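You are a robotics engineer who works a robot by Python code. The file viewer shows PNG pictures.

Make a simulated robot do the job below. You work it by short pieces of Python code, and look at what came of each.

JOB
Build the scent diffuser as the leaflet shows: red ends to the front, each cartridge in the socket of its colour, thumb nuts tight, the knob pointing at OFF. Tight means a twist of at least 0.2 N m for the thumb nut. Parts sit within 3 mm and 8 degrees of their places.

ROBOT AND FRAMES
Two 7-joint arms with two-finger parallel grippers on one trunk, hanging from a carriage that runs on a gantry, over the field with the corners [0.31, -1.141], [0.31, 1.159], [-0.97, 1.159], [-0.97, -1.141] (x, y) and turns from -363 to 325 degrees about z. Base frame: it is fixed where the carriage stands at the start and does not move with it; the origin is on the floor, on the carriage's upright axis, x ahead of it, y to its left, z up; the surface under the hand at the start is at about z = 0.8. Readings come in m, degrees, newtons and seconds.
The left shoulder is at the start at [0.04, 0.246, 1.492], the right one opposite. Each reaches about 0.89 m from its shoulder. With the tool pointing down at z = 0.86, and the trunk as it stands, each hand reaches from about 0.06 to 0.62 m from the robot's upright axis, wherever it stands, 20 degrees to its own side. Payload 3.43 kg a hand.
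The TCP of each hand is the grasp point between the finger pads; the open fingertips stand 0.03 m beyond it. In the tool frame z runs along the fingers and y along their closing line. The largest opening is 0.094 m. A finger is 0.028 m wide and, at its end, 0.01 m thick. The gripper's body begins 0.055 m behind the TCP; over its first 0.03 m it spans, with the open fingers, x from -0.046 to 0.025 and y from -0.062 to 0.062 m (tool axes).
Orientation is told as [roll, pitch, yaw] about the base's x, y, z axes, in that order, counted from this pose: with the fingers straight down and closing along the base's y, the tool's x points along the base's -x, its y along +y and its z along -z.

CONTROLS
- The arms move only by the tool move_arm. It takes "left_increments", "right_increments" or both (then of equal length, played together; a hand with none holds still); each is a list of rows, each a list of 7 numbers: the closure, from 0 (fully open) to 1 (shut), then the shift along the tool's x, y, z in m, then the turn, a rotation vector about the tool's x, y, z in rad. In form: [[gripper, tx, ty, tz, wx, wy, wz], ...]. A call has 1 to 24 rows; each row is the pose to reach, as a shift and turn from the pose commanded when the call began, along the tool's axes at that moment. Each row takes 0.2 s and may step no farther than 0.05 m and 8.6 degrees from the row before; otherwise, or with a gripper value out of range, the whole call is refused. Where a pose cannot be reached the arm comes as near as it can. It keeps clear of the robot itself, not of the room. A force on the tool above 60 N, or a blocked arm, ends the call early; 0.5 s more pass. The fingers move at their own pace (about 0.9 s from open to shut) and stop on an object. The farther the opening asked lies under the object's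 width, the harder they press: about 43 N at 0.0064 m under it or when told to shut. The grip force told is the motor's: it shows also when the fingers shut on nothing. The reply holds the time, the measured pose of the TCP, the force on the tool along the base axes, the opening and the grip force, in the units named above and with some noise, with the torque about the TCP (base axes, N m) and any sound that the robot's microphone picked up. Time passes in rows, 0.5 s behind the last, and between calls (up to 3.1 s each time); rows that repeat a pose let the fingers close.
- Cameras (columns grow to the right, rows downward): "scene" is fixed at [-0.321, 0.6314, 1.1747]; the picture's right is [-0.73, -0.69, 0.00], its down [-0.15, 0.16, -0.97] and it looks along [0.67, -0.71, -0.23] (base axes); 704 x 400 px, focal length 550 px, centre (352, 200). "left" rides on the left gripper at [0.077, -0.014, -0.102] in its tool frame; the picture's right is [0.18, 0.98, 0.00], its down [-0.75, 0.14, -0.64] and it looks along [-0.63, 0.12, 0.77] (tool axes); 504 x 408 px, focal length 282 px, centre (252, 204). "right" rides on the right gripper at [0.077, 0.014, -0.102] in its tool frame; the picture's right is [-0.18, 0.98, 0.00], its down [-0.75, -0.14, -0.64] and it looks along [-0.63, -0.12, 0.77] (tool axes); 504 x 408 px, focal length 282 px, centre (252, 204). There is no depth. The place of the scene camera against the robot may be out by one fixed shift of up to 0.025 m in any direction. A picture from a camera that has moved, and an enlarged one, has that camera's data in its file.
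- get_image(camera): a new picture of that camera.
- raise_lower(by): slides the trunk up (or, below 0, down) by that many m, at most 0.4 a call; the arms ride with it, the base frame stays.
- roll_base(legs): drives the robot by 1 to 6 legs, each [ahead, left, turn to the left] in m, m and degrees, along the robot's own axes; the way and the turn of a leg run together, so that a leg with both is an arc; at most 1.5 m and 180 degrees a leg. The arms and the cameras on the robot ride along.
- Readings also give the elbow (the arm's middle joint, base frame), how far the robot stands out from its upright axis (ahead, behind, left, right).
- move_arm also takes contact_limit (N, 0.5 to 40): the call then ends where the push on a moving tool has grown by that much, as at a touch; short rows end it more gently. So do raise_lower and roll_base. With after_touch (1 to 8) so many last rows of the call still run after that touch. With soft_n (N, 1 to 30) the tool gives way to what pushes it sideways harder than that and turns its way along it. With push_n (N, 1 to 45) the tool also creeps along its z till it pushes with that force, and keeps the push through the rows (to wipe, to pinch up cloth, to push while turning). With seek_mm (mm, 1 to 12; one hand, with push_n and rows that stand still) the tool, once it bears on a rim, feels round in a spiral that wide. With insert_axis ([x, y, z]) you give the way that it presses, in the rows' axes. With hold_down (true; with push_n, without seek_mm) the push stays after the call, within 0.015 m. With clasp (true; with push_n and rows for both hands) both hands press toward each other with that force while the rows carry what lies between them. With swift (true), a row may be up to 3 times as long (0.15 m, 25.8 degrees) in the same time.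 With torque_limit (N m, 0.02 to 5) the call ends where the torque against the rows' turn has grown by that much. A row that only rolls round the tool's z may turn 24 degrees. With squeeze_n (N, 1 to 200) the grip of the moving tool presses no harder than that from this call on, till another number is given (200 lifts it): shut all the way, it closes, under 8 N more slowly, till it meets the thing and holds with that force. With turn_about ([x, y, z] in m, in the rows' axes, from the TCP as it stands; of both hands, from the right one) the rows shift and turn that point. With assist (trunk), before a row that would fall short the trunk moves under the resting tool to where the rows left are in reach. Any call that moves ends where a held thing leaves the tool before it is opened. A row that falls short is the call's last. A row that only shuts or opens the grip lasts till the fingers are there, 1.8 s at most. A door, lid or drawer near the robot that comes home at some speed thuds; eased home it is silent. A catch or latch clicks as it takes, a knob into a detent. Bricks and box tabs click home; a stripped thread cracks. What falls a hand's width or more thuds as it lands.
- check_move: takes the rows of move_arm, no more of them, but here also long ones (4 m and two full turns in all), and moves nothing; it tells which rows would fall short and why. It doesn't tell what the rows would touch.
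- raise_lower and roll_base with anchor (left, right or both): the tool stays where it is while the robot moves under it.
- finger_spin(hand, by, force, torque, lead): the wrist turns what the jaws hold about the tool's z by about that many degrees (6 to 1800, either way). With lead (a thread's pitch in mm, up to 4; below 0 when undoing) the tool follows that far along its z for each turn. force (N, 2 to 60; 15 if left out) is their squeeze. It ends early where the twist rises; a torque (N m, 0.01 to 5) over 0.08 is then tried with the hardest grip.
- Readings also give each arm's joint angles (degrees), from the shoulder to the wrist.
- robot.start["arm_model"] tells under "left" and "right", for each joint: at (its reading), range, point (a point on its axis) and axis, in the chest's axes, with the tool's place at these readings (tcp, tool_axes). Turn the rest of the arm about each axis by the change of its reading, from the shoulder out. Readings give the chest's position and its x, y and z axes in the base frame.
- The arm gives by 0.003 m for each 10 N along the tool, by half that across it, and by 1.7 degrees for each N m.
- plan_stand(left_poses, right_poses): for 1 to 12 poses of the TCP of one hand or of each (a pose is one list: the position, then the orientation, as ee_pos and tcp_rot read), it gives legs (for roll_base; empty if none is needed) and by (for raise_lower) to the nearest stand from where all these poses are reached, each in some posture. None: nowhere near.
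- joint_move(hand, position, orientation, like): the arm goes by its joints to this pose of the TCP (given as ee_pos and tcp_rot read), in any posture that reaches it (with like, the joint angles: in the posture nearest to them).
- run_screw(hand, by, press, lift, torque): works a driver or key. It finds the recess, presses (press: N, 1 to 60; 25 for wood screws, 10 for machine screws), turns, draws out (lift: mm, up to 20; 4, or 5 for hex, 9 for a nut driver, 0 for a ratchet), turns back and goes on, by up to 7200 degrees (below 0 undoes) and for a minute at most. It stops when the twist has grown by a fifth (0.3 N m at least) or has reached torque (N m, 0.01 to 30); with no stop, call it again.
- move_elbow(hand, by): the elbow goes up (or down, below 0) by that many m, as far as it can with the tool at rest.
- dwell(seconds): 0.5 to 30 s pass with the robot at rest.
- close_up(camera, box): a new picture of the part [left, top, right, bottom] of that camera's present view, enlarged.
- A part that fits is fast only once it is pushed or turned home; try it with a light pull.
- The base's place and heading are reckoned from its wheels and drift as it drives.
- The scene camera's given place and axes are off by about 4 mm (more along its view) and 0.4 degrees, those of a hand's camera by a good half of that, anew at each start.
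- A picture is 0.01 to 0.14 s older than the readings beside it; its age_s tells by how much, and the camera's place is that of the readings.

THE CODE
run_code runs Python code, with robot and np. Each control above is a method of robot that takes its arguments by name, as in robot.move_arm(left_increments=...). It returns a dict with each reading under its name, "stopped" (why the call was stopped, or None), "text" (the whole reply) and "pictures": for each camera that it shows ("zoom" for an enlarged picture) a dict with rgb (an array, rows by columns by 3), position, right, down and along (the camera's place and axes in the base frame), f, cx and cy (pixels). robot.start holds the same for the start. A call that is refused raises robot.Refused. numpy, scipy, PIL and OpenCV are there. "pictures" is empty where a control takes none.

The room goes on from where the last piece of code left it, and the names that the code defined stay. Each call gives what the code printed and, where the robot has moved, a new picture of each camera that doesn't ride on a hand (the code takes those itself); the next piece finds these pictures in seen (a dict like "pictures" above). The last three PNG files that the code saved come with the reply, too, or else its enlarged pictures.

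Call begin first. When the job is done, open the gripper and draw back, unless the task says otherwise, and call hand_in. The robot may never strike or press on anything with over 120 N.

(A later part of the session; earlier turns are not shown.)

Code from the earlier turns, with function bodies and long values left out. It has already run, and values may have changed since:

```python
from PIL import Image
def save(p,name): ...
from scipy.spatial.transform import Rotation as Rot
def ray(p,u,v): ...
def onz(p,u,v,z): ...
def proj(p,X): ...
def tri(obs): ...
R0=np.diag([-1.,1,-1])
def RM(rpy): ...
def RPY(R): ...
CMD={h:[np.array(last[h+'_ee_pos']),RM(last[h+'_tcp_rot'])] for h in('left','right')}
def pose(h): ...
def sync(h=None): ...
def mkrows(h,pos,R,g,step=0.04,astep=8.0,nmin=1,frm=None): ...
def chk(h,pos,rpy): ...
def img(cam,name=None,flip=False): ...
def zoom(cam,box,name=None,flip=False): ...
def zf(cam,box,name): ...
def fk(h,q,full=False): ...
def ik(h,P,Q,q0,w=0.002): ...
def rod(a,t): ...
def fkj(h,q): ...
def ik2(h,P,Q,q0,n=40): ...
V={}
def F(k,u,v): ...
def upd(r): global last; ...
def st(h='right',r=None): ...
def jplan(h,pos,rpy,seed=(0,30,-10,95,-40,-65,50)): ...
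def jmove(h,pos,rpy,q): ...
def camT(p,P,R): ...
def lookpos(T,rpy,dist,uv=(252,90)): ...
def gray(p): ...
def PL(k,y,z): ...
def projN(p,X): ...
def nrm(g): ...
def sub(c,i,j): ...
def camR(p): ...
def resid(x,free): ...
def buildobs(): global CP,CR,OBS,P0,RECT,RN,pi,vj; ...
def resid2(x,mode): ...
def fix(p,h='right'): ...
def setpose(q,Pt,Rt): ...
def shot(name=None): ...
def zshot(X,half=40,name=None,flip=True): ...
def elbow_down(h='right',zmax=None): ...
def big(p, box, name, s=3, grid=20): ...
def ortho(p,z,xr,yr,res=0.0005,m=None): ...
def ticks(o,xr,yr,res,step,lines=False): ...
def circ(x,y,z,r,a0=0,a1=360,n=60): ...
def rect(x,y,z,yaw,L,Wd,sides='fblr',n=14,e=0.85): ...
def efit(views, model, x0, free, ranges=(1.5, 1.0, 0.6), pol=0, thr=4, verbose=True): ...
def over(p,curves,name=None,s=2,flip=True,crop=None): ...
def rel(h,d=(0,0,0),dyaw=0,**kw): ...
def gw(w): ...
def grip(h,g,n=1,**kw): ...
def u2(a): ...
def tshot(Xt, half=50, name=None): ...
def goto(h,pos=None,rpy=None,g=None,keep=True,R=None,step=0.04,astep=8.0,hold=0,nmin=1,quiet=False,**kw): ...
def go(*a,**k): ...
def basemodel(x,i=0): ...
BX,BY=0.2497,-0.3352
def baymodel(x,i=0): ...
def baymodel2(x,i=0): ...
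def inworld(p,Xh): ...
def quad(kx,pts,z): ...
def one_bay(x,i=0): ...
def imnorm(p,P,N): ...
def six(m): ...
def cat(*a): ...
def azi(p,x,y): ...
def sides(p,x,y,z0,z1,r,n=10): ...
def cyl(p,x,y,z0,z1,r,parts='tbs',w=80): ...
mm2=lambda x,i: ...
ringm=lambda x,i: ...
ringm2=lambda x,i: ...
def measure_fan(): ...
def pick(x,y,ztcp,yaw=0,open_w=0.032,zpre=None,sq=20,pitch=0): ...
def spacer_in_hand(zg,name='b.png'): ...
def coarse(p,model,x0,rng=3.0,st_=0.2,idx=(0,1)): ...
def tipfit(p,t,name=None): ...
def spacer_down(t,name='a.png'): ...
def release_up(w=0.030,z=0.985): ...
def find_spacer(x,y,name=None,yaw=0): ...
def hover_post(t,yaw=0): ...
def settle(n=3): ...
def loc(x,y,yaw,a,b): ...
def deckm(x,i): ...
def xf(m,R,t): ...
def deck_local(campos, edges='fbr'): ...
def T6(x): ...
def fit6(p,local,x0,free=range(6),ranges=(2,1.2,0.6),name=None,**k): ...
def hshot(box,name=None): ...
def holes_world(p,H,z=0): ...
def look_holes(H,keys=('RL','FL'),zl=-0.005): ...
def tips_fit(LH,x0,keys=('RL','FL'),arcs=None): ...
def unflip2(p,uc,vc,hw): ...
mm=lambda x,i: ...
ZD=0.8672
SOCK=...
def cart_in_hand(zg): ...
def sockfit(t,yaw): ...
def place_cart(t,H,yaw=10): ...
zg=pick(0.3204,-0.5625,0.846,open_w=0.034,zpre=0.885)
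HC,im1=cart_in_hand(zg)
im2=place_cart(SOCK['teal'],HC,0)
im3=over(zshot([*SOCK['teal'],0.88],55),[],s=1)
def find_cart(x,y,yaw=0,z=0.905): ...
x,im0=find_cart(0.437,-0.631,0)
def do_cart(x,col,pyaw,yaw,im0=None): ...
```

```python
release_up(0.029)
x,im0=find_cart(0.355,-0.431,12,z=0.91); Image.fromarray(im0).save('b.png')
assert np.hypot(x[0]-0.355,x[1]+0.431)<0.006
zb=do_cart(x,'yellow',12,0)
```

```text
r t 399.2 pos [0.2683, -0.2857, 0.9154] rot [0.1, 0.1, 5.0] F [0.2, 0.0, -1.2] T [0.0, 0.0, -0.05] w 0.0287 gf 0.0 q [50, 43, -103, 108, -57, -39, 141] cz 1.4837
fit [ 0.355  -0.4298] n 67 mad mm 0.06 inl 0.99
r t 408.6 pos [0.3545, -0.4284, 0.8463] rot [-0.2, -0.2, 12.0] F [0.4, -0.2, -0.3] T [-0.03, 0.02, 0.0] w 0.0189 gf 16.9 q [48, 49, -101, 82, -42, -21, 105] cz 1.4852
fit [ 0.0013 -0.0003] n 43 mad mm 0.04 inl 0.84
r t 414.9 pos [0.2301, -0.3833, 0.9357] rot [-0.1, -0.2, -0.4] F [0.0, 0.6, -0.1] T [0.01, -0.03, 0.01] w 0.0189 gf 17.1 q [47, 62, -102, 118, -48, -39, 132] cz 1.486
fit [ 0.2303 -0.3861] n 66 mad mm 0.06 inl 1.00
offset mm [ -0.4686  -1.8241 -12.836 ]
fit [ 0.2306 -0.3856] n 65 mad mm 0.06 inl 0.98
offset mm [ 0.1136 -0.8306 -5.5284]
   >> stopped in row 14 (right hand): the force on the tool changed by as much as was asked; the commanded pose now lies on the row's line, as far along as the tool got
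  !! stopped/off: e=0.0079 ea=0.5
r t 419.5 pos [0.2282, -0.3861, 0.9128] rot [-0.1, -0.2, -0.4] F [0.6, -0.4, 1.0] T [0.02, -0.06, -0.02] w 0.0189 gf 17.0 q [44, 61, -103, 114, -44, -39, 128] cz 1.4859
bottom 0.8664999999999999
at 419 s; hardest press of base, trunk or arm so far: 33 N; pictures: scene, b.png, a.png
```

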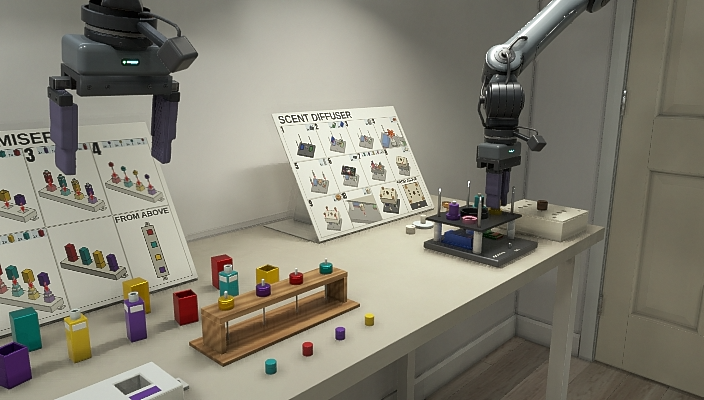

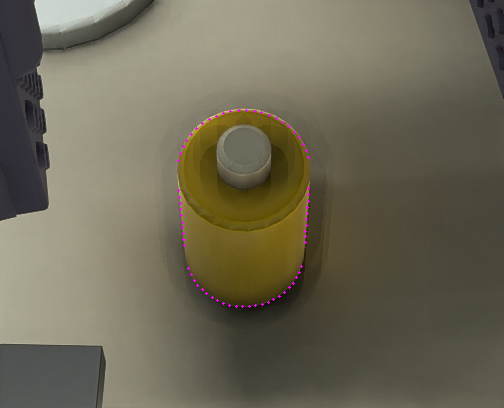

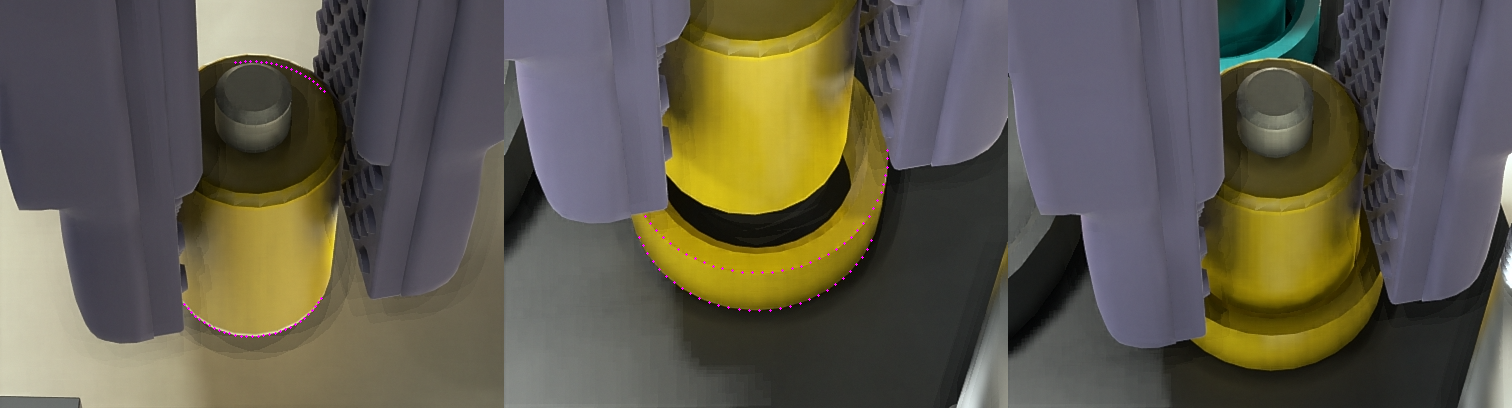

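```python
release_up(0.029)
x,im0=find_cart(0.3693,-0.5482,0); Image.fromarray(im0).save('b.png')
assert np.hypot(x[0]-0.3693,x[1]+0.5482)<0.006
zb=do_cart(x,'pink',0,8)
```

```text
r t 420.2 pos [0.2282, -0.3862, 0.9128] rot [-0.1, -0.2, -0.4] F [-0.7, -0.5, 0.5] T [-0.03, 0.02, 0.03] w 0.0287 gf 0.0 q [44, 61, -103, 113, -44, -39, 128] cz 1.486
fit [ 0.3693 -0.5479] n 67 mad mm 0.08 inl 0.96
r t 429.7 pos [0.3711, -0.5492, 0.8471] rot [0.0, 0.0, 0.0] F [0.2, 0.9, -0.4] T [-0.02, -0.02, 0.02] w 0.0187 gf 16.7 q [47, 55, -98, 71, -40, -9, 104] cz 1.4854
fit [-0.0021 -0.0002] n 34 mad mm 0.02 inl 0.91
r t 436.9 pos [0.2324, -0.2846, 0.9344] rot [-0.1, 0.3, 8.0] F [-0.3, -0.3, -0.5] T [0.04, -0.02, 0.0] w 0.0187 gf 15.8 q [48, 44, -102, 115, -60, -44, 144] cz 1.4856
fit [ 0.2293 -0.2867] n 64 mad mm 0.05 inl 1.00
offset mm [ -0.2927  -1.8041 -10.8111]
fit [ 0.2287 -0.2863] n 64 mad mm 0.05 inl 1.00
offset mm [-0.4634  0.2074 -4.7317]
   >> stopped in row 13 (right hand): the force on the tool changed by as much as was asked; the commanded pose now lies on the row's line, as far along as the tool got
  !! stopped/off: e=0.0071 ea=0.3
r t 441.2 pos [0.2307, -0.2856, 0.9148] rot [-0.1, 0.3, 8.0] F [-0.6, 0.7, 0.3] T [0.0, 0.01, 0.0] w 0.0187 gf 16.6 q [46, 44, -103, 111, -56, -44, 139] cz 1.4856
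bottom 0.8677
at 441 s; hardest press of base, trunk or arm so far: 33 N; pictures: scene, b.png, a.png
```

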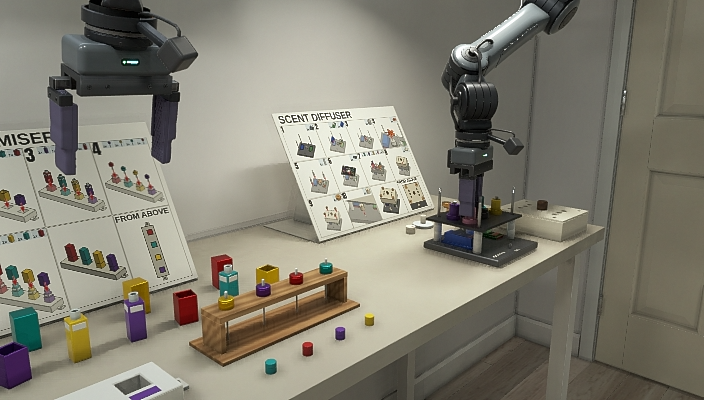

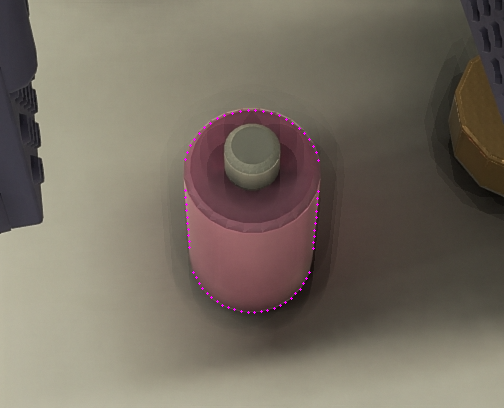

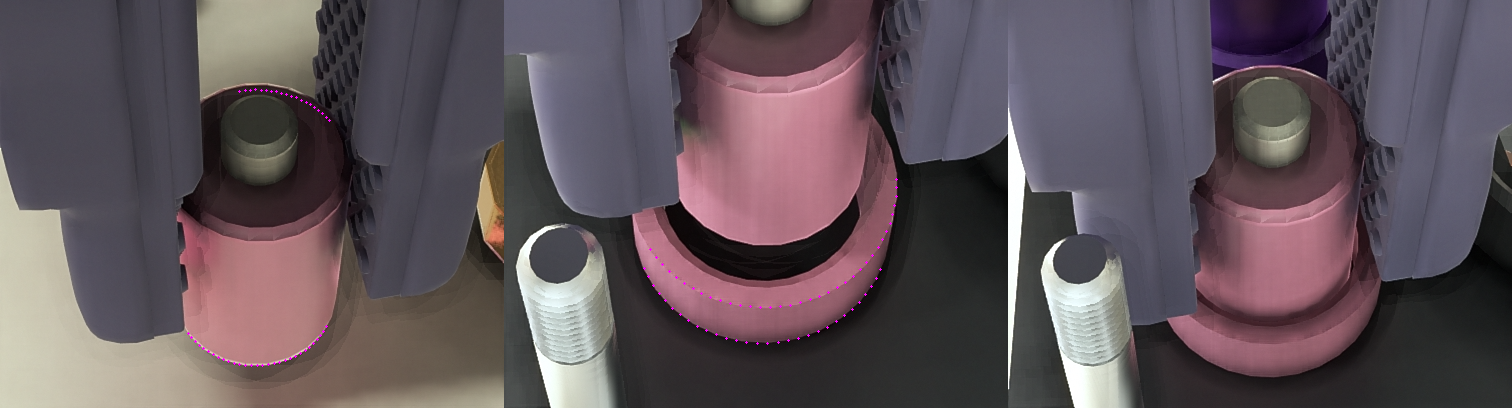

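```python
release_up(0.029)
go([0.405,-0.391,0.985],[0,0,0],g=gw(0.06),quiet=True)
go([0.405,-0.391,0.905],[0,0,0],hold=3,step=0.025); sync('right')
V['pd']=p=zshot([0.417,-0.391,0.812],62)
mm=lambda x,i: cat(cyl(p,x[0],x[1],0.8,x[2],x[3],'tb',w=70),cyl(p,x[0],x[1],x[2],x[4],x[5],'ts'))
x0=[0.417,-0.391,0.805,0.024,0.826,0.006]
x=coarse(p,lambda x,i:cyl(p,x[0],x[1],0.8,x[2],x[3],'tb'),x0,6,0.3); x=efit([p],mm,x,range(6),ranges=(2.5,1.5,0.6),thr=2); PD=x.copy()
over(p,[mm(x,0)],'a.png');
zoom('scene',[400,205,445,240],'b.png');
```

```text
r t 441.9 pos [0.2307, -0.2857, 0.9148] rot [-0.1, 0.3, 8.0] F [0.0, -0.1, -0.6] T [0.01, -0.01, 0.02] w 0.0288 gf 0.2 q [46, 44, -103, 111, -56, -44, 139] cz 1.4856
r t 446.8 pos [0.4057, -0.3914, 0.9043] rot [0.1, 0.2, 0.3] F [-0.3, 0.0, -0.1] T [-0.05, -0.03, 0.02] w 0.0596 gf 0.1 q [53, 46, -95, 84, -55, -21, 123] cz 1.4854
fit [ 0.4193 -0.3909  0.8004  0.0258  0.8212  0.0068] n 92 mad mm 0.03 inl 1.00
at 447 s; hardest press of base, trunk or arm so far: 33 N; pictures: scene, a.png, b.png
```

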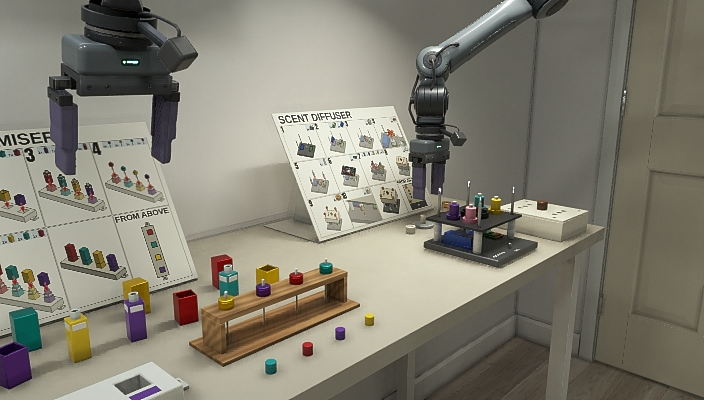

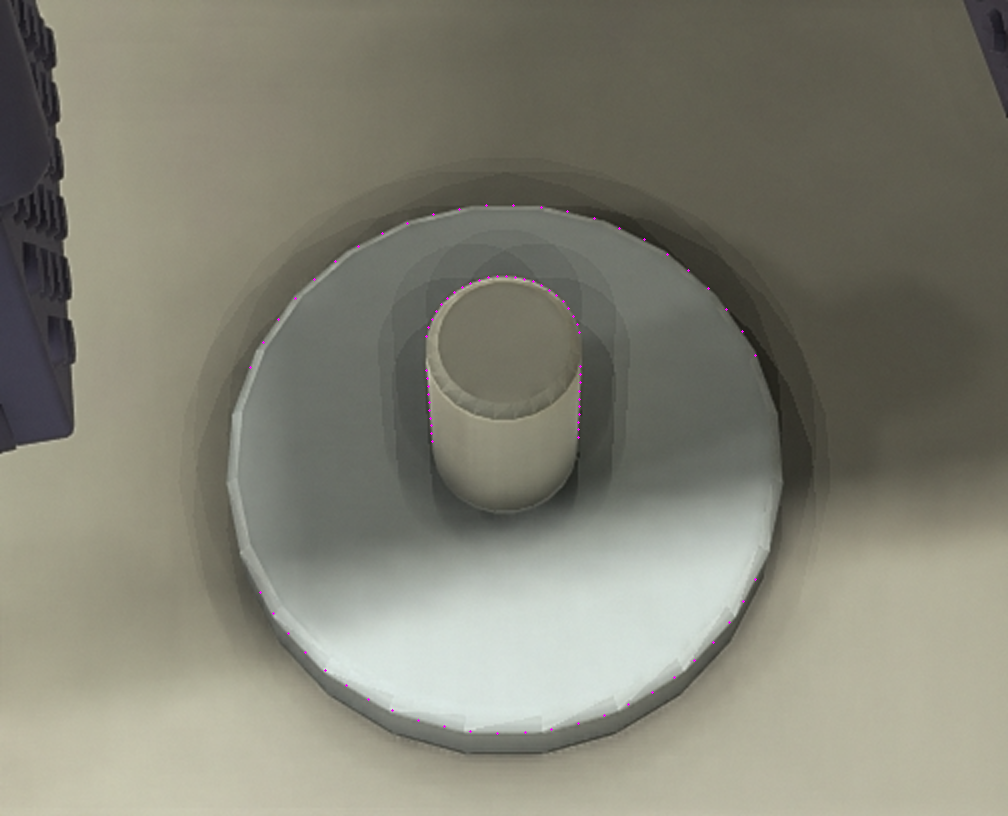

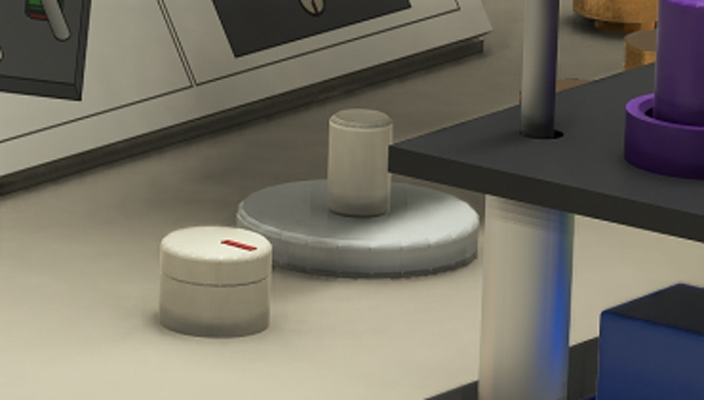

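```python
x=efit([p],mm,[0.4163,-0.391,0.806,0.025,0.8265,0.0066],range(6),ranges=(0.9,0.6),thr=2); PD=x.copy()
zg=pick(x[0],x[1],0.8445,open_w=0.03,zpre=0.88)
rel('right',[0,0,0.02],step=0.01,quiet=True)
_,p=tshot([0.0,0,-0.035],75); 
mh=lambda x,i: cat(circ(x[0],x[1],PD[4]-zg,PD[5],-60,0,14),circ(x[0],x[1],0.8-zg,PD[3],125,225,40))
x=coarse(p,mh,[0,-0.0003],2.5); x=efit([p],mh,x,[0,1],ranges=(0.6,0.4),thr=2); HP=np.array([x[0],x[1],0.8-zg]); im1=over(p,[mh(x,0)],s=1)
P=CMD['right'][0]; go([P[0],P[1],0.99],step=0.03,quiet=True)
go([BX-HP[0],BY-HP[1],0.99],[0,0,0],hold=3,quiet=True); sync('right')
go([BX-HP[0],BY-HP[1],ZD+0.012+0.012-HP[2]],[0,0,0],step=0.008,contact_limit=4,hold=2)
def bigring():
    p=zshot([BX-0.012,BY,ZD+0.012],70); az=azi(p,BX,BY)
    mm=lambda x,i: cat(circ(x[0],x[1],ZD+0.012,0.0289,az+110,az+255,50),circ(x[0],x[1],ZD,0.0289,az+125,az+235,30))
    x=coarse(p,mm,[BX-0.0005,BY-0.0005],2.5); x=efit([p],mm,x,[0,1],ranges=(0.6,0.4),thr=1.5)
    b=inworld(p,HP); d=np.array([x[0],x[1],ZD+0.012])-b; print('offset mm',d*1e3)
    return d,over(p,[mm(x,0)],s=1)
d,im2=bigring()
Image.fromarray(np.hstack([im1,im2])).save('a.png')
```

```text
fit [ 0.4166 -0.3905  0.8064  0.0251  0.8266  0.0066] n 89 mad mm 0.03 inl 0.99
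r t 452.0 pos [0.4151, -0.3912, 0.8446] rot [0.0, -0.1, -0.2] F [-0.1, 0.2, 0.0] T [-0.01, -0.03, 0.01] w 0.0114 gf 18.6 q [49, 39, -96, 71, -48, -19, 116] cz 1.4854
fit [ 0.0025 -0.0004] n 51 mad mm 0.07 inl 1.00
r t 458.9 pos [0.2466, -0.3356, 0.9333] rot [0.0, 0.0, 0.4] F [0.2, 0.4, 0.3] T [0.0, 0.0, -0.02] w 0.0113 gf 18.8 q [46, 54, -99, 115, -55, -41, 140] cz 1.4849
fit [ 0.2481 -0.3361] n 63 mad mm 0.06 inl 1.00
offset mm [-0.7677  0.134  -9.8524]
at 459 s; hardest press of base, trunk or arm so far: 33 N; pictures: scene, a.png
```

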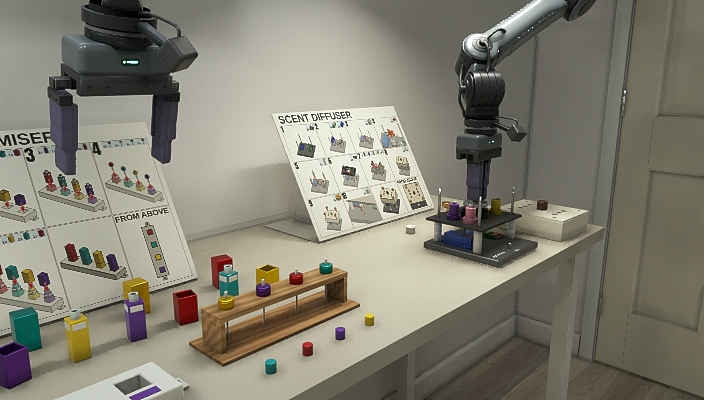

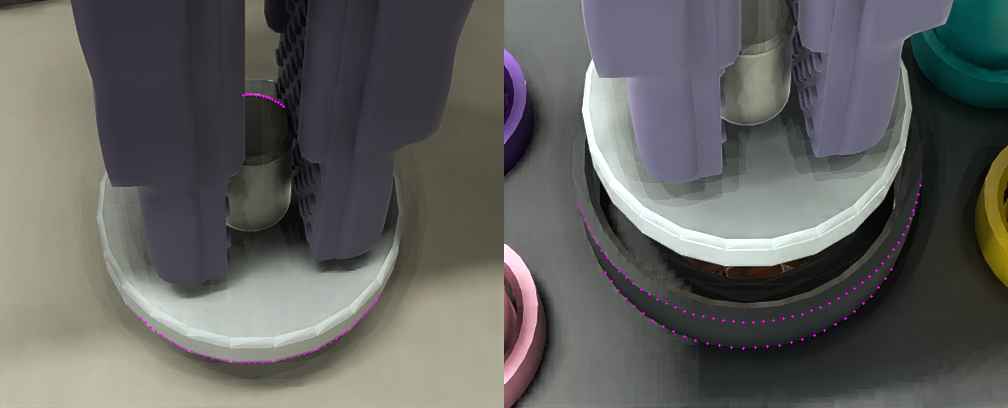

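```python
rel('right',[d[0]*0.8,d[1],-0.006],step=0.005,quiet=True)
r=rel('right',[0,0,-0.022],step=0.0015,contact_limit=7)
zb=pose('right')[0][2]+HP[2]; print('bottom',zb)
if zb<ZD+0.002:
    release_up(0.022,0.96)
    V['t']=zshot([BX,BY,0.88],130,'a.png')
zoom('scene',[415,170,545,275],'c.png');
```

```text
>> stopped in row 14 (right hand): the force on the tool changed by as much as was asked; the commanded pose now lies on the row's line, as far along as the tool got
  !! stopped/off: e=0.0036 ea=0.3
r t 462.9 pos [0.2475, -0.3358, 0.9111] rot [-0.1, -0.1, 0.3] F [0.2, -0.6, 1.3] T [-0.03, -0.03, 0.02] w 0.0113 gf 18.4 q [44, 52, -100, 111, -51, -41, 136] cz 1.4849
bottom 0.8665
r t 463.6 pos [0.2475, -0.3358, 0.9111] rot [-0.1, -0.1, 0.3] F [0.6, 0.4, -0.1] T [-0.01, -0.01, -0.04] w 0.0222 gf 0.1 q [44, 52, -100, 111, -51, -41, 136] cz 1.4849
at 465 s; hardest press of base, trunk or arm so far: 33 N; pictures: scene, a.png, c.png
```

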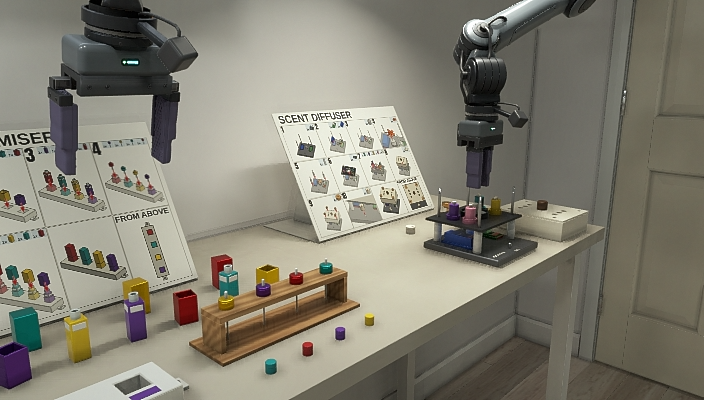

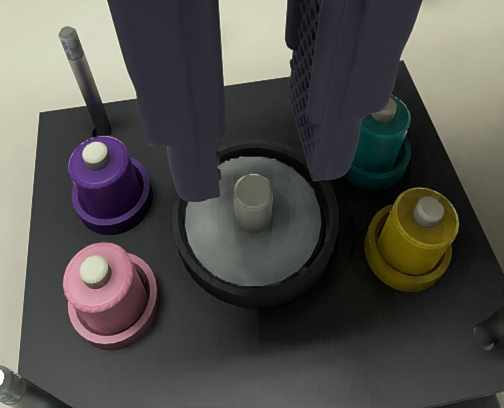

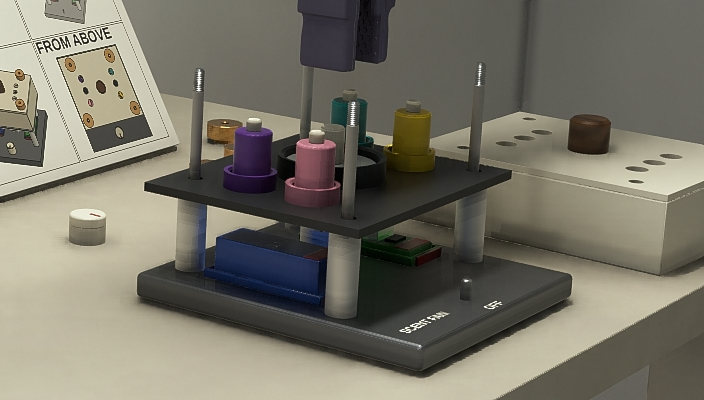

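```python
go([BX,BY,1.0],[0,0,0],quiet=True)
go([0.25,-0.50,1.01],[0,0,90],g=0.0,quiet=True)
go([0.245,-0.575,1.01],[0,0,180],hold=3); sync('right')
V['k1']=zshot([0.205,-0.563,0.846],150,'a.png')
go([0.215,-0.575,0.965],[0,0,180],hold=3,step=0.02)
V['k2']=zshot([0.205,-0.563,0.846],175,'b.png')
```

```text
r t 472.1 pos [0.2434, -0.574, 1.0093] rot [0.2, -0.4, 179.6] F [0.2, -0.6, 0.2] T [-0.01, -0.02, 0.03] w 0.0939 gf 0.2 q [50, 91, -95, 115, -49, -17, -72] cz 1.4836
r t 473.4 pos [0.2143, -0.5744, 0.9653] rot [-0.2, 0.0, -179.8] F [0.2, -0.2, 0.1] T [0.0, 0.02, -0.02] w 0.0939 gf 0.2 q [45, 89, -99, 112, -37, -18, -76] cz 1.4836
at 473 s; hardest press of base, trunk or arm so far: 33 N; pictures: scene, a.png, b.png
```

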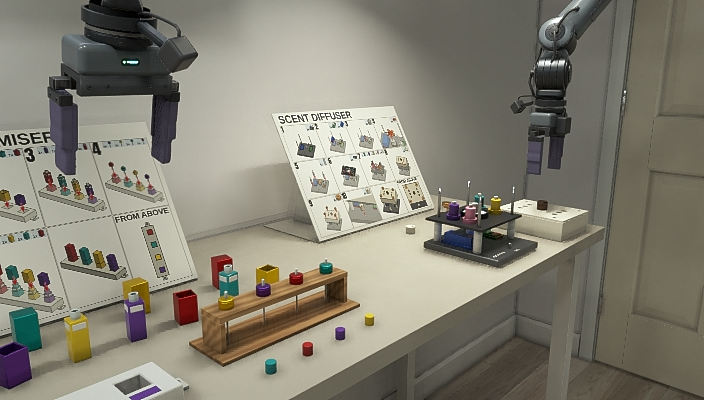

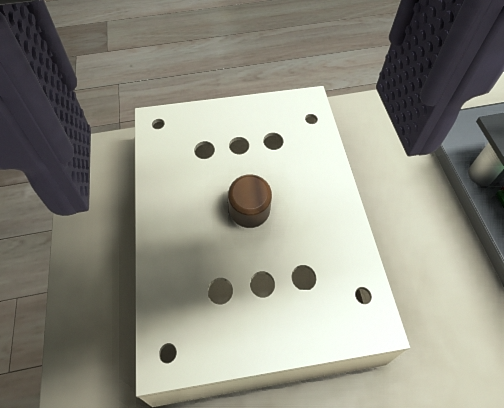

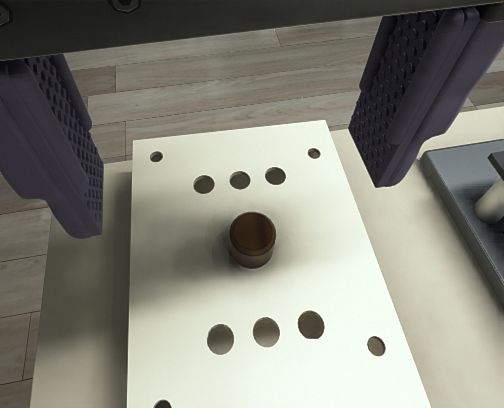

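```python
for z in(0.846,0.85):
    Hh=np.array([onz(*F('k1',*q),z)[:2] for q in((158,124),(311,119),(168,353),(363,295))]); print(z,Hh,'left pair',np.linalg.norm(Hh[0]-Hh[2]),'right pair',np.linalg.norm(Hh[1]-Hh[3]))
    print('corners',[onz(*F('k1',*q),z)[:2] for q in((135,107),(323,86),(136,395),(410,348))])
    print('vents',[onz(*F('k1',*q),z)[:2] for q in((204,150),(239,145),(273,141),(220,291),(262,284),(303,277))])
```

```text
0.846 [[ 0.1395 -0.612 ]
 [ 0.1547 -0.512 ]
 [ 0.2721 -0.6168]
 [ 0.2648 -0.5161]] left pair 0.13268842561434535 right pair 0.11014346185679556
corners [array([ 0.1228, -0.6263]), array([ 0.1295, -0.496 ]), array([ 0.2861, -0.6326]), array([ 0.2917, -0.5022])]
vents [array([ 0.1647, -0.5848]), array([ 0.1653, -0.5625]), array([ 0.1665, -0.5406]), array([ 0.2492, -0.588 ]), array([ 0.2499, -0.5659]), array([ 0.2505, -0.544 ])]
0.85 [[ 0.1423 -0.6116]
 [ 0.1573 -0.5132]
 [ 0.2729 -0.6164]
 [ 0.2657 -0.5172]] left pair 0.130652670590893 right pair 0.10845360002644193
corners [array([ 0.1258, -0.6257]), array([ 0.1324, -0.4975]), array([ 0.2867, -0.632 ]), array([ 0.2921, -0.5035])]
vents [array([ 0.1671, -0.5849]), array([ 0.1677, -0.5629]), array([ 0.1689, -0.5413]), array([ 0.2503, -0.588 ]), array([ 0.251 , -0.5662]), array([ 0.2516, -0.5446])]
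at 473 s; hardest press of base, trunk or arm so far: 33 N; pictures: none, as the robot has not moved
```

```python
def cover_local(campos,prm=(0.022,0.042,0.006,0.004,0.13,0.162),edges='fbr'):
    vx,vy,vr,hr,L,Wd=prm; p=dict(position=campos); out=[rect(0,0,0,0,L,Wd,edges)] if edges else []
    for b in(1,-1):
        for a in(1,0,-1): out.append(circ(a*vx,b*vy,0,vr,n=20))
        for a in(1,-1): out.append(circ(a*.05,b*(.055 if a>0 else .066),0,hr,n=20))
    return cat(*out)
for kx in('k1','k2'):
    p=V[kx]; mm=lambda x,i: xf(cover_local(p['position'],x[6:],'fbl'),*T6(x))
    x=coarse(p,mm,[0.2078,-0.5642,0.8465,0,0,87.6,0.022,0.042,0.006,0.004,0.13,0.162],2.5)
    x=efit([p],mm,x,[0,1,2,5,6,7,8,9,10,11],ranges=(1.5,1,0.6),thr=3); CV=x.copy()
    mk=lambda y,i: cyl(p,y[0],y[1],CV[2],y[2],y[3],'tbs')
    y=efit([p],mk,[x[0],x[1],x[2]+0.018,0.011],range(4),ranges=(3,1.5,0.7),thr=3)
over(p,[mm(x,0),mk(y,0)],'a.png');
```

```text
fit [ 0.2083 -0.5644  0.8476  0.      0.     87.8115  0.022   0.042   0.0064  0.004   0.13    0.1621] n 242 mad mm 0.08 inl 0.97
fit [ 0.2082 -0.5643  0.8654  0.0118] n 64 mad mm 0.03 inl 0.94
fit [ 0.208  -0.563   0.8486  0.      0.     87.8189  0.022   0.042   0.0064  0.0041  0.13    0.1621] n 227 mad mm 0.07 inl 0.97
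fit [ 0.208  -0.5629  0.8664  0.0118] n 61 mad mm 0.05 inl 0.90
at 473 s; hardest press of base, trunk or arm so far: 33 N; pictures: a.png
```

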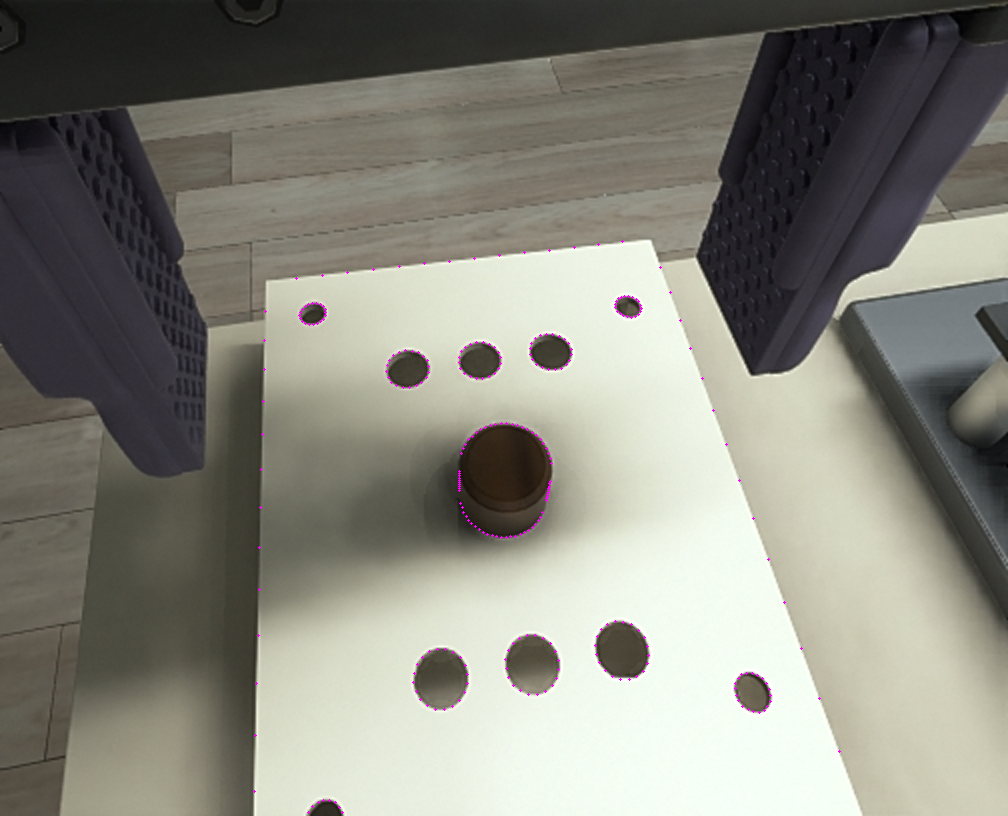

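```python
PRM=(0.022,0.042,0.0064,0.004,0.13,0.162)
go([0.2081,-0.5636,0.91],[0,0,177.8],g=gw(0.040),step=0.02,hold=3,quiet=True); sync('right')
go([0.2081,-0.5636,0.8815],[0,0,177.8],step=0.004,contact_limit=3,hold=1)
_,ph=hshot([77,0,427,283]); z0=0.848-pose('right')[0][2]
mm=lambda x,i: xf(cover_local(ph['position'],PRM,'fb'),*T6(x))
x=coarse(ph,mm,[0,0,z0,0,0,-90],4); x=fit6(ph,lambda c:cover_local(c,PRM,'fb'),x,free=[0,1,2,5],name='b.png')
d=CMD['right'][1]@R0.T@np.array([x[0],x[1]+0.0002,0]); print(d)
rel('right',[d[0],d[1],x[2]+0.0315],hold=1)
grip('right',1.0,squeeze_n=40); grip('right',1.0,n=2); zg=pose('right')[0][2]
rel('right',[0,0,0.015],step=0.005,hold=3)
_,ph=hshot([77,0,427,283])
HK=fit6(ph,lambda c:cover_local(c,PRM,'fb'),[0,0,-0.0315,0,0,x[5]],name='a.png')
```

```text
r t 477.4 pos [0.2086, -0.563, 0.8814] rot [-0.2, 0.1, 177.9] F [-0.1, 0.0, 0.0] T [-0.02, 0.0, 0.02] w 0.0448 gf 0.0 q [38, 77, -102, 100, -27, -19, -76] cz 1.4836
fit [ -0.0011   0.0009  -0.0335   0.       0.     -90.1723] n 165 mad mm 0.09 inl 0.89
[ 0.0011 -0.0012 -0.    ]
r t 477.9 pos [0.2101, -0.564, 0.8792] rot [-0.2, 0.1, 177.9] F [-1.3, 0.3, -0.2] T [0.02, 0.0, 0.0] w 0.0395 gf 0.1 q [37, 77, -102, 99, -27, -19, -76] cz 1.4836
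r t 478.5 pos [0.21, -0.5639, 0.8792] rot [-0.2, -0.1, 178.1] F [0.0, 0.2, 0.1] T [-0.1, 0.13, -0.04] w 0.0231 gf 43.3 q [37, 77, -102, 99, -27, -18, -76] cz 1.4836
r t 479.0 pos [0.21, -0.5641, 0.8792] rot [-0.2, 0.0, 178.0] F [-0.9, 0.2, -0.1] T [0.1, 0.1, -0.06] w 0.0231 gf 42.8 q [37, 77, -102, 99, -27, -18, -76] cz 1.4836
r t 480.3 pos [0.2099, -0.5648, 0.8959] rot [-0.1, 0.0, 178.0] F [0.6, -0.3, -1.8] T [-0.01, -0.02, 0.02] w 0.0231 gf 42.9 q [38, 79, -102, 102, -28, -19, -75] cz 1.4836
fit [  0.0004  -0.0002  -0.0313  -0.0882   0.4778 -90.1825] n 153 mad mm 0.08 inl 0.90
at 480 s; hardest press of base, trunk or arm so far: 33 N; pictures: scene, b.png, a.png
```

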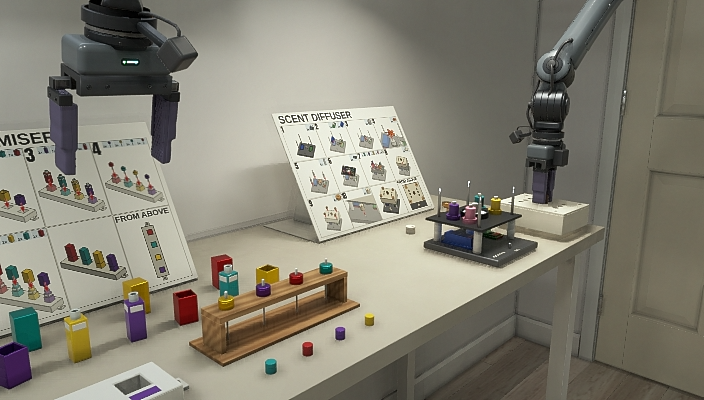

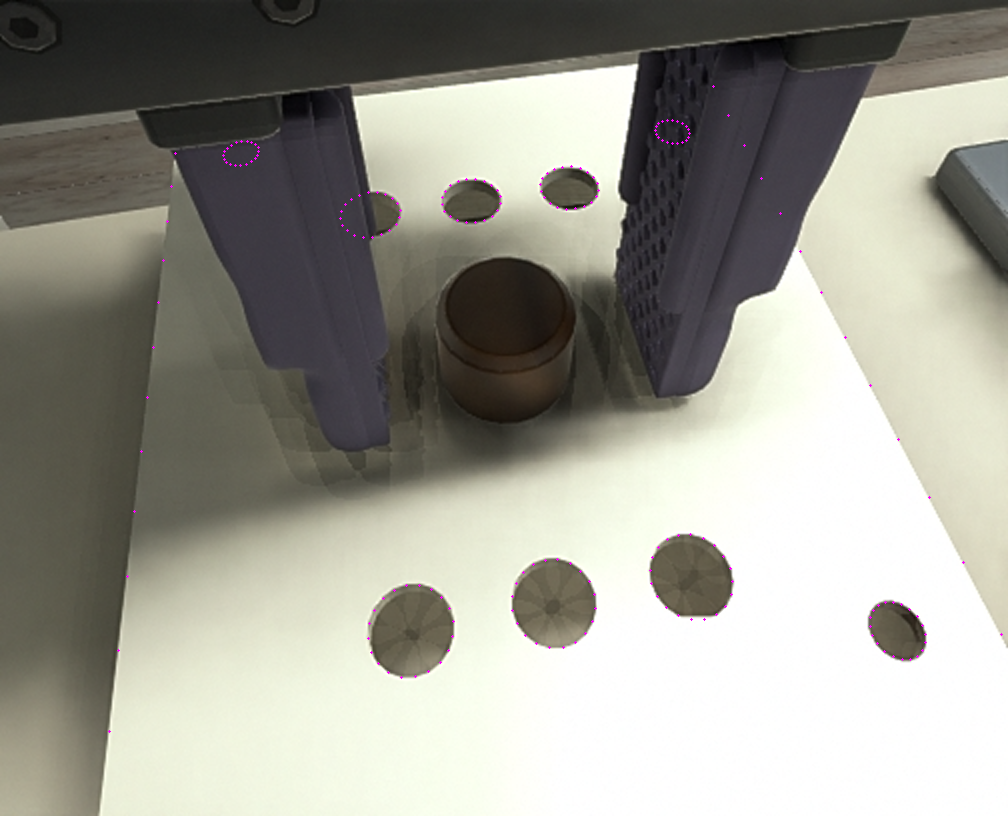

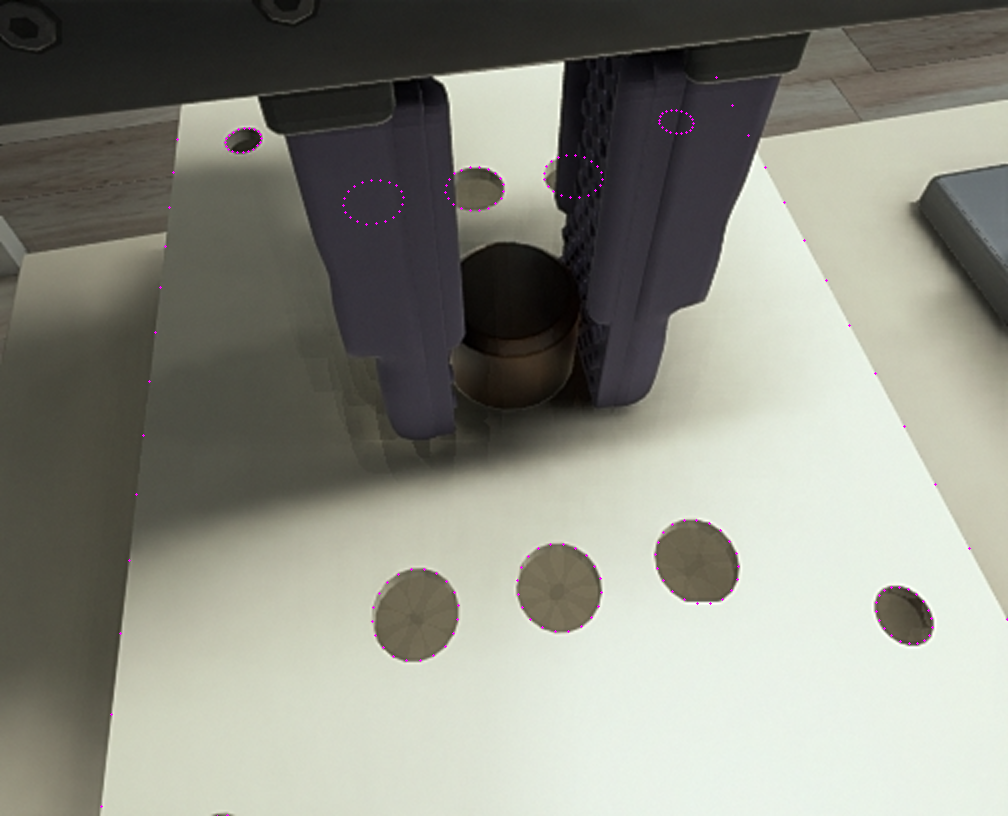

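```python
go([0.21,-0.565,1.025],step=0.02,quiet=True)
go([0.235,-0.47,1.025],[0,0,130],step=0.02,astep=5,quiet=True)
Rh,th=T6(HK)
def tool_for(Rw,tw,H):
    Rh,th=T6(H); A=Rw@Rh.T; return np.array(tw)-A@th,A@R0
P,R=tool_for(np.eye(3),[BX,BY,0.99],HK); print(P,RPY(R))
go(P,R=R,step=0.02,astep=5,hold=3); sync('right')
P,R=tool_for(np.eye(3),[BX,BY,0.938],HK)
go(P,R=R,step=0.005,hold=2,contact_limit=3)
pw,ph=hshot([77,0,427,283])
HK=fit6(ph,lambda c:cover_local(c,PRM,'fb'),HK,name='b.png')
LH=look_holes(HK,('RR','FR','FL'),0)
zoom('scene',[415,150,545,245],'c.png');
```

```text
[ 0.2493 -0.3356  1.0213] [-0.478  -0.0867 90.1825]
r t 486.8 pos [0.2487, -0.3347, 1.0231] rot [-0.8, -0.2, 90.6] F [0.2, 0.7, -1.1] T [-0.01, 0.0, -0.03] w 0.0231 gf 42.6 q [51, 58, -91, 130, -75, -38, 66] cz 1.4831
r t 489.6 pos [0.2482, -0.3356, 0.9681] rot [-0.6, -0.1, 90.1] F [0.1, 0.8, -1.5] T [0.02, 0.03, 0.01] w 0.0231 gf 43.5 q [46, 56, -94, 121, -63, -41, 56] cz 1.4815
fit [  0.0005  -0.0001  -0.0314   0.0832   0.3088 -90.2139] n 144 mad mm 0.06 inl 0.86
RR hole [ 0.2977 -0.3899  0.9369] post nominal [ 0.2997 -0.3902]
FR hole [ 0.1977 -0.4008  0.9362] post nominal [ 0.1997 -0.4012]
FL hole [ 0.1979 -0.2688  0.9367] post nominal [ 0.1997 -0.2692]
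at 490 s; hardest press of base, trunk or arm so far: 33 N; pictures: scene, b.png, a.png, c.png
```

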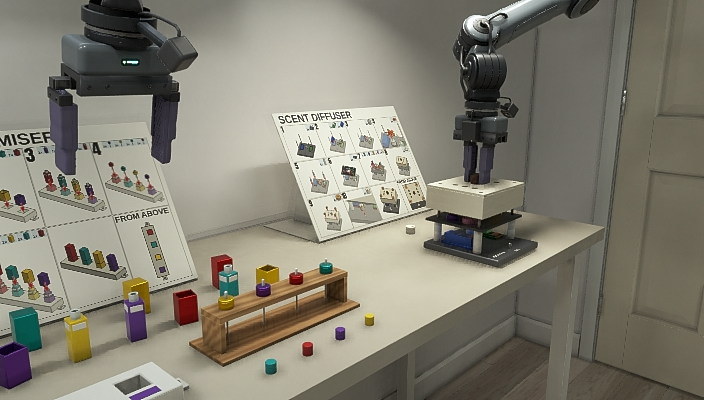

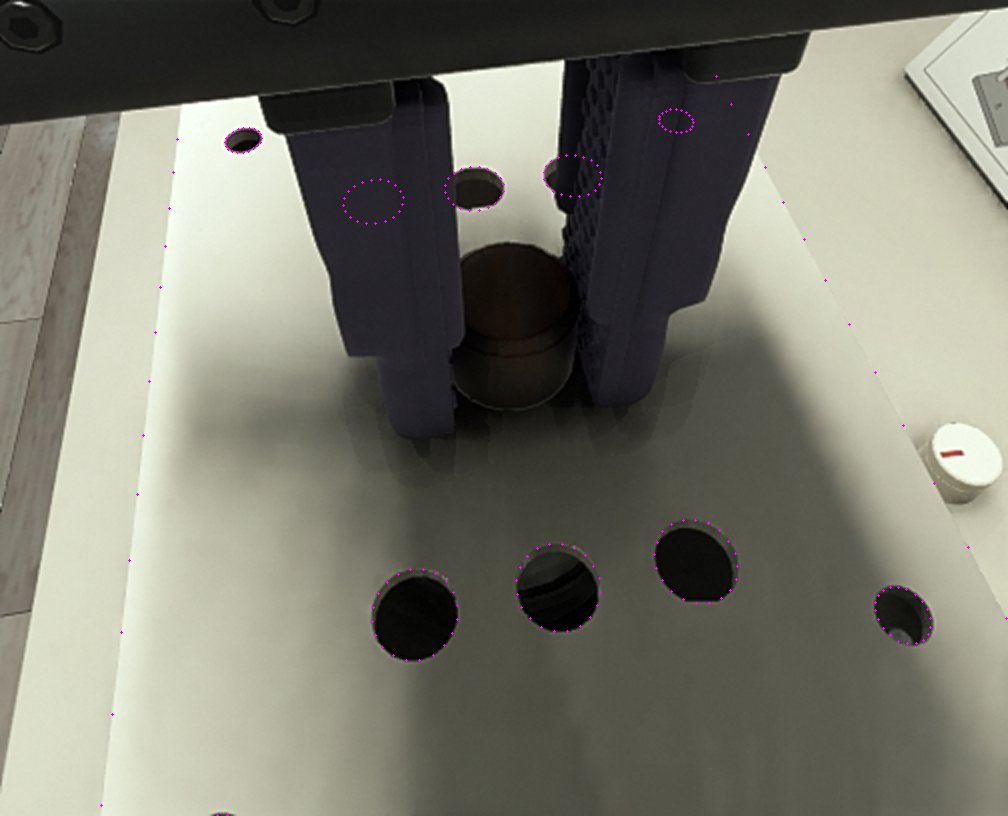

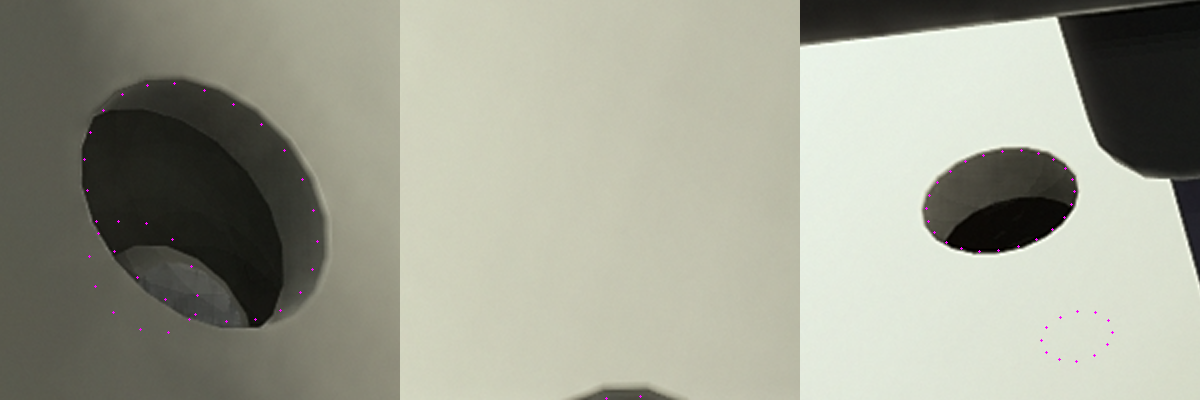

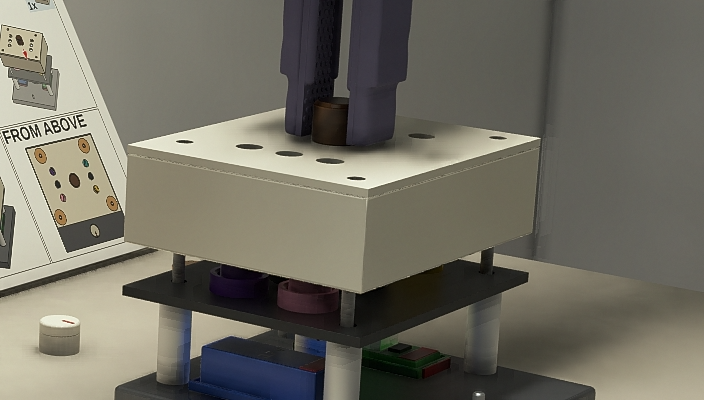

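```python
ZP=0.9272
rel('right',[0.002,-0.0015,-0.003],step=0.002,hold=2,contact_limit=3)
LH=look_holes(HK,('RR',),-0.004)
zoom('scene',[415,170,545,245],'c.png');
```

```text
r t 490.6 pos [0.2506, -0.3362, 0.9656] rot [-0.6, -0.1, 90.1] F [0.2, -0.2, -2.2] T [-0.01, 0.0, 0.01] w 0.0231 gf 43.2 q [46, 56, -94, 120, -63, -41, 55] cz 1.4815
RR hole [ 0.301  -0.3902  0.9294] post nominal [ 0.2997 -0.3902]
at 491 s; hardest press of base, trunk or arm so far: 33 N; pictures: scene, a.png, c.png
```

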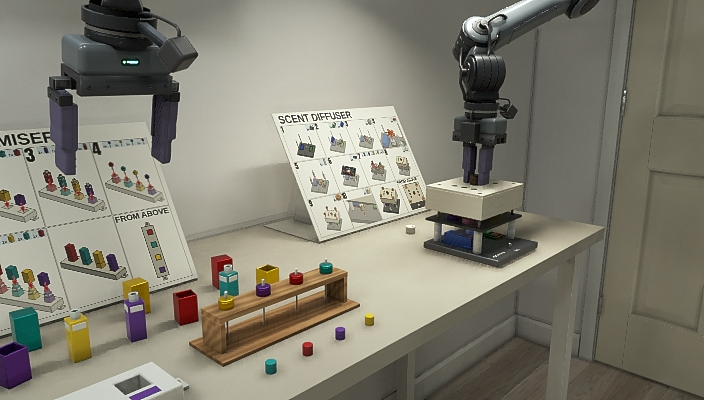

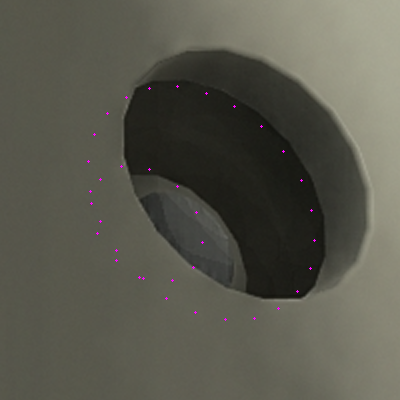

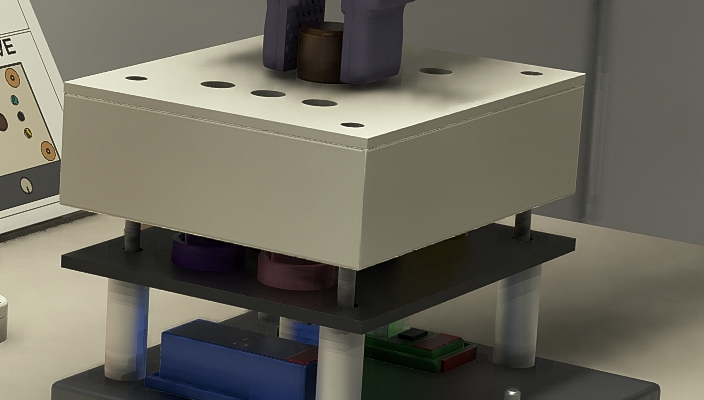

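```python
rel('right',[-0.0003,-0.001,-0.0005],hold=1,quiet=True)
r=rel('right',[0,0,-0.024],step=0.0015,contact_limit=6)
print('cover top',pose('right')[0][2]-0.0314)
pw,ph=hshot([77,0,427,283])
H2=fit6(ph,lambda c:cover_local(c,PRM,'fb'),HK,name='b.png')
zoom('scene',[415,170,545,245],'c.png');
```

```text
>> stopped in row 15 (right hand): the force on the tool changed by as much as was asked; the commanded pose now lies on the row's line, as far along as the tool got
  !! stopped/off: e=0.0055 ea=0.4
r t 494.8 pos [0.2511, -0.3377, 0.9473] rot [-0.1, 0.1, 90.1] F [1.1, 0.4, 0.5] T [-0.02, -0.08, 0.02] w 0.0231 gf 43.1 q [44, 55, -94, 117, -60, -41, 51] cz 1.4815
cover top 0.9159
fit [  0.0004  -0.0001  -0.0313  -0.0383   0.2242 -90.245 ] n 138 mad mm 0.07 inl 0.86
at 495 s; hardest press of base, trunk or arm so far: 33 N; pictures: scene, b.png, c.png
```

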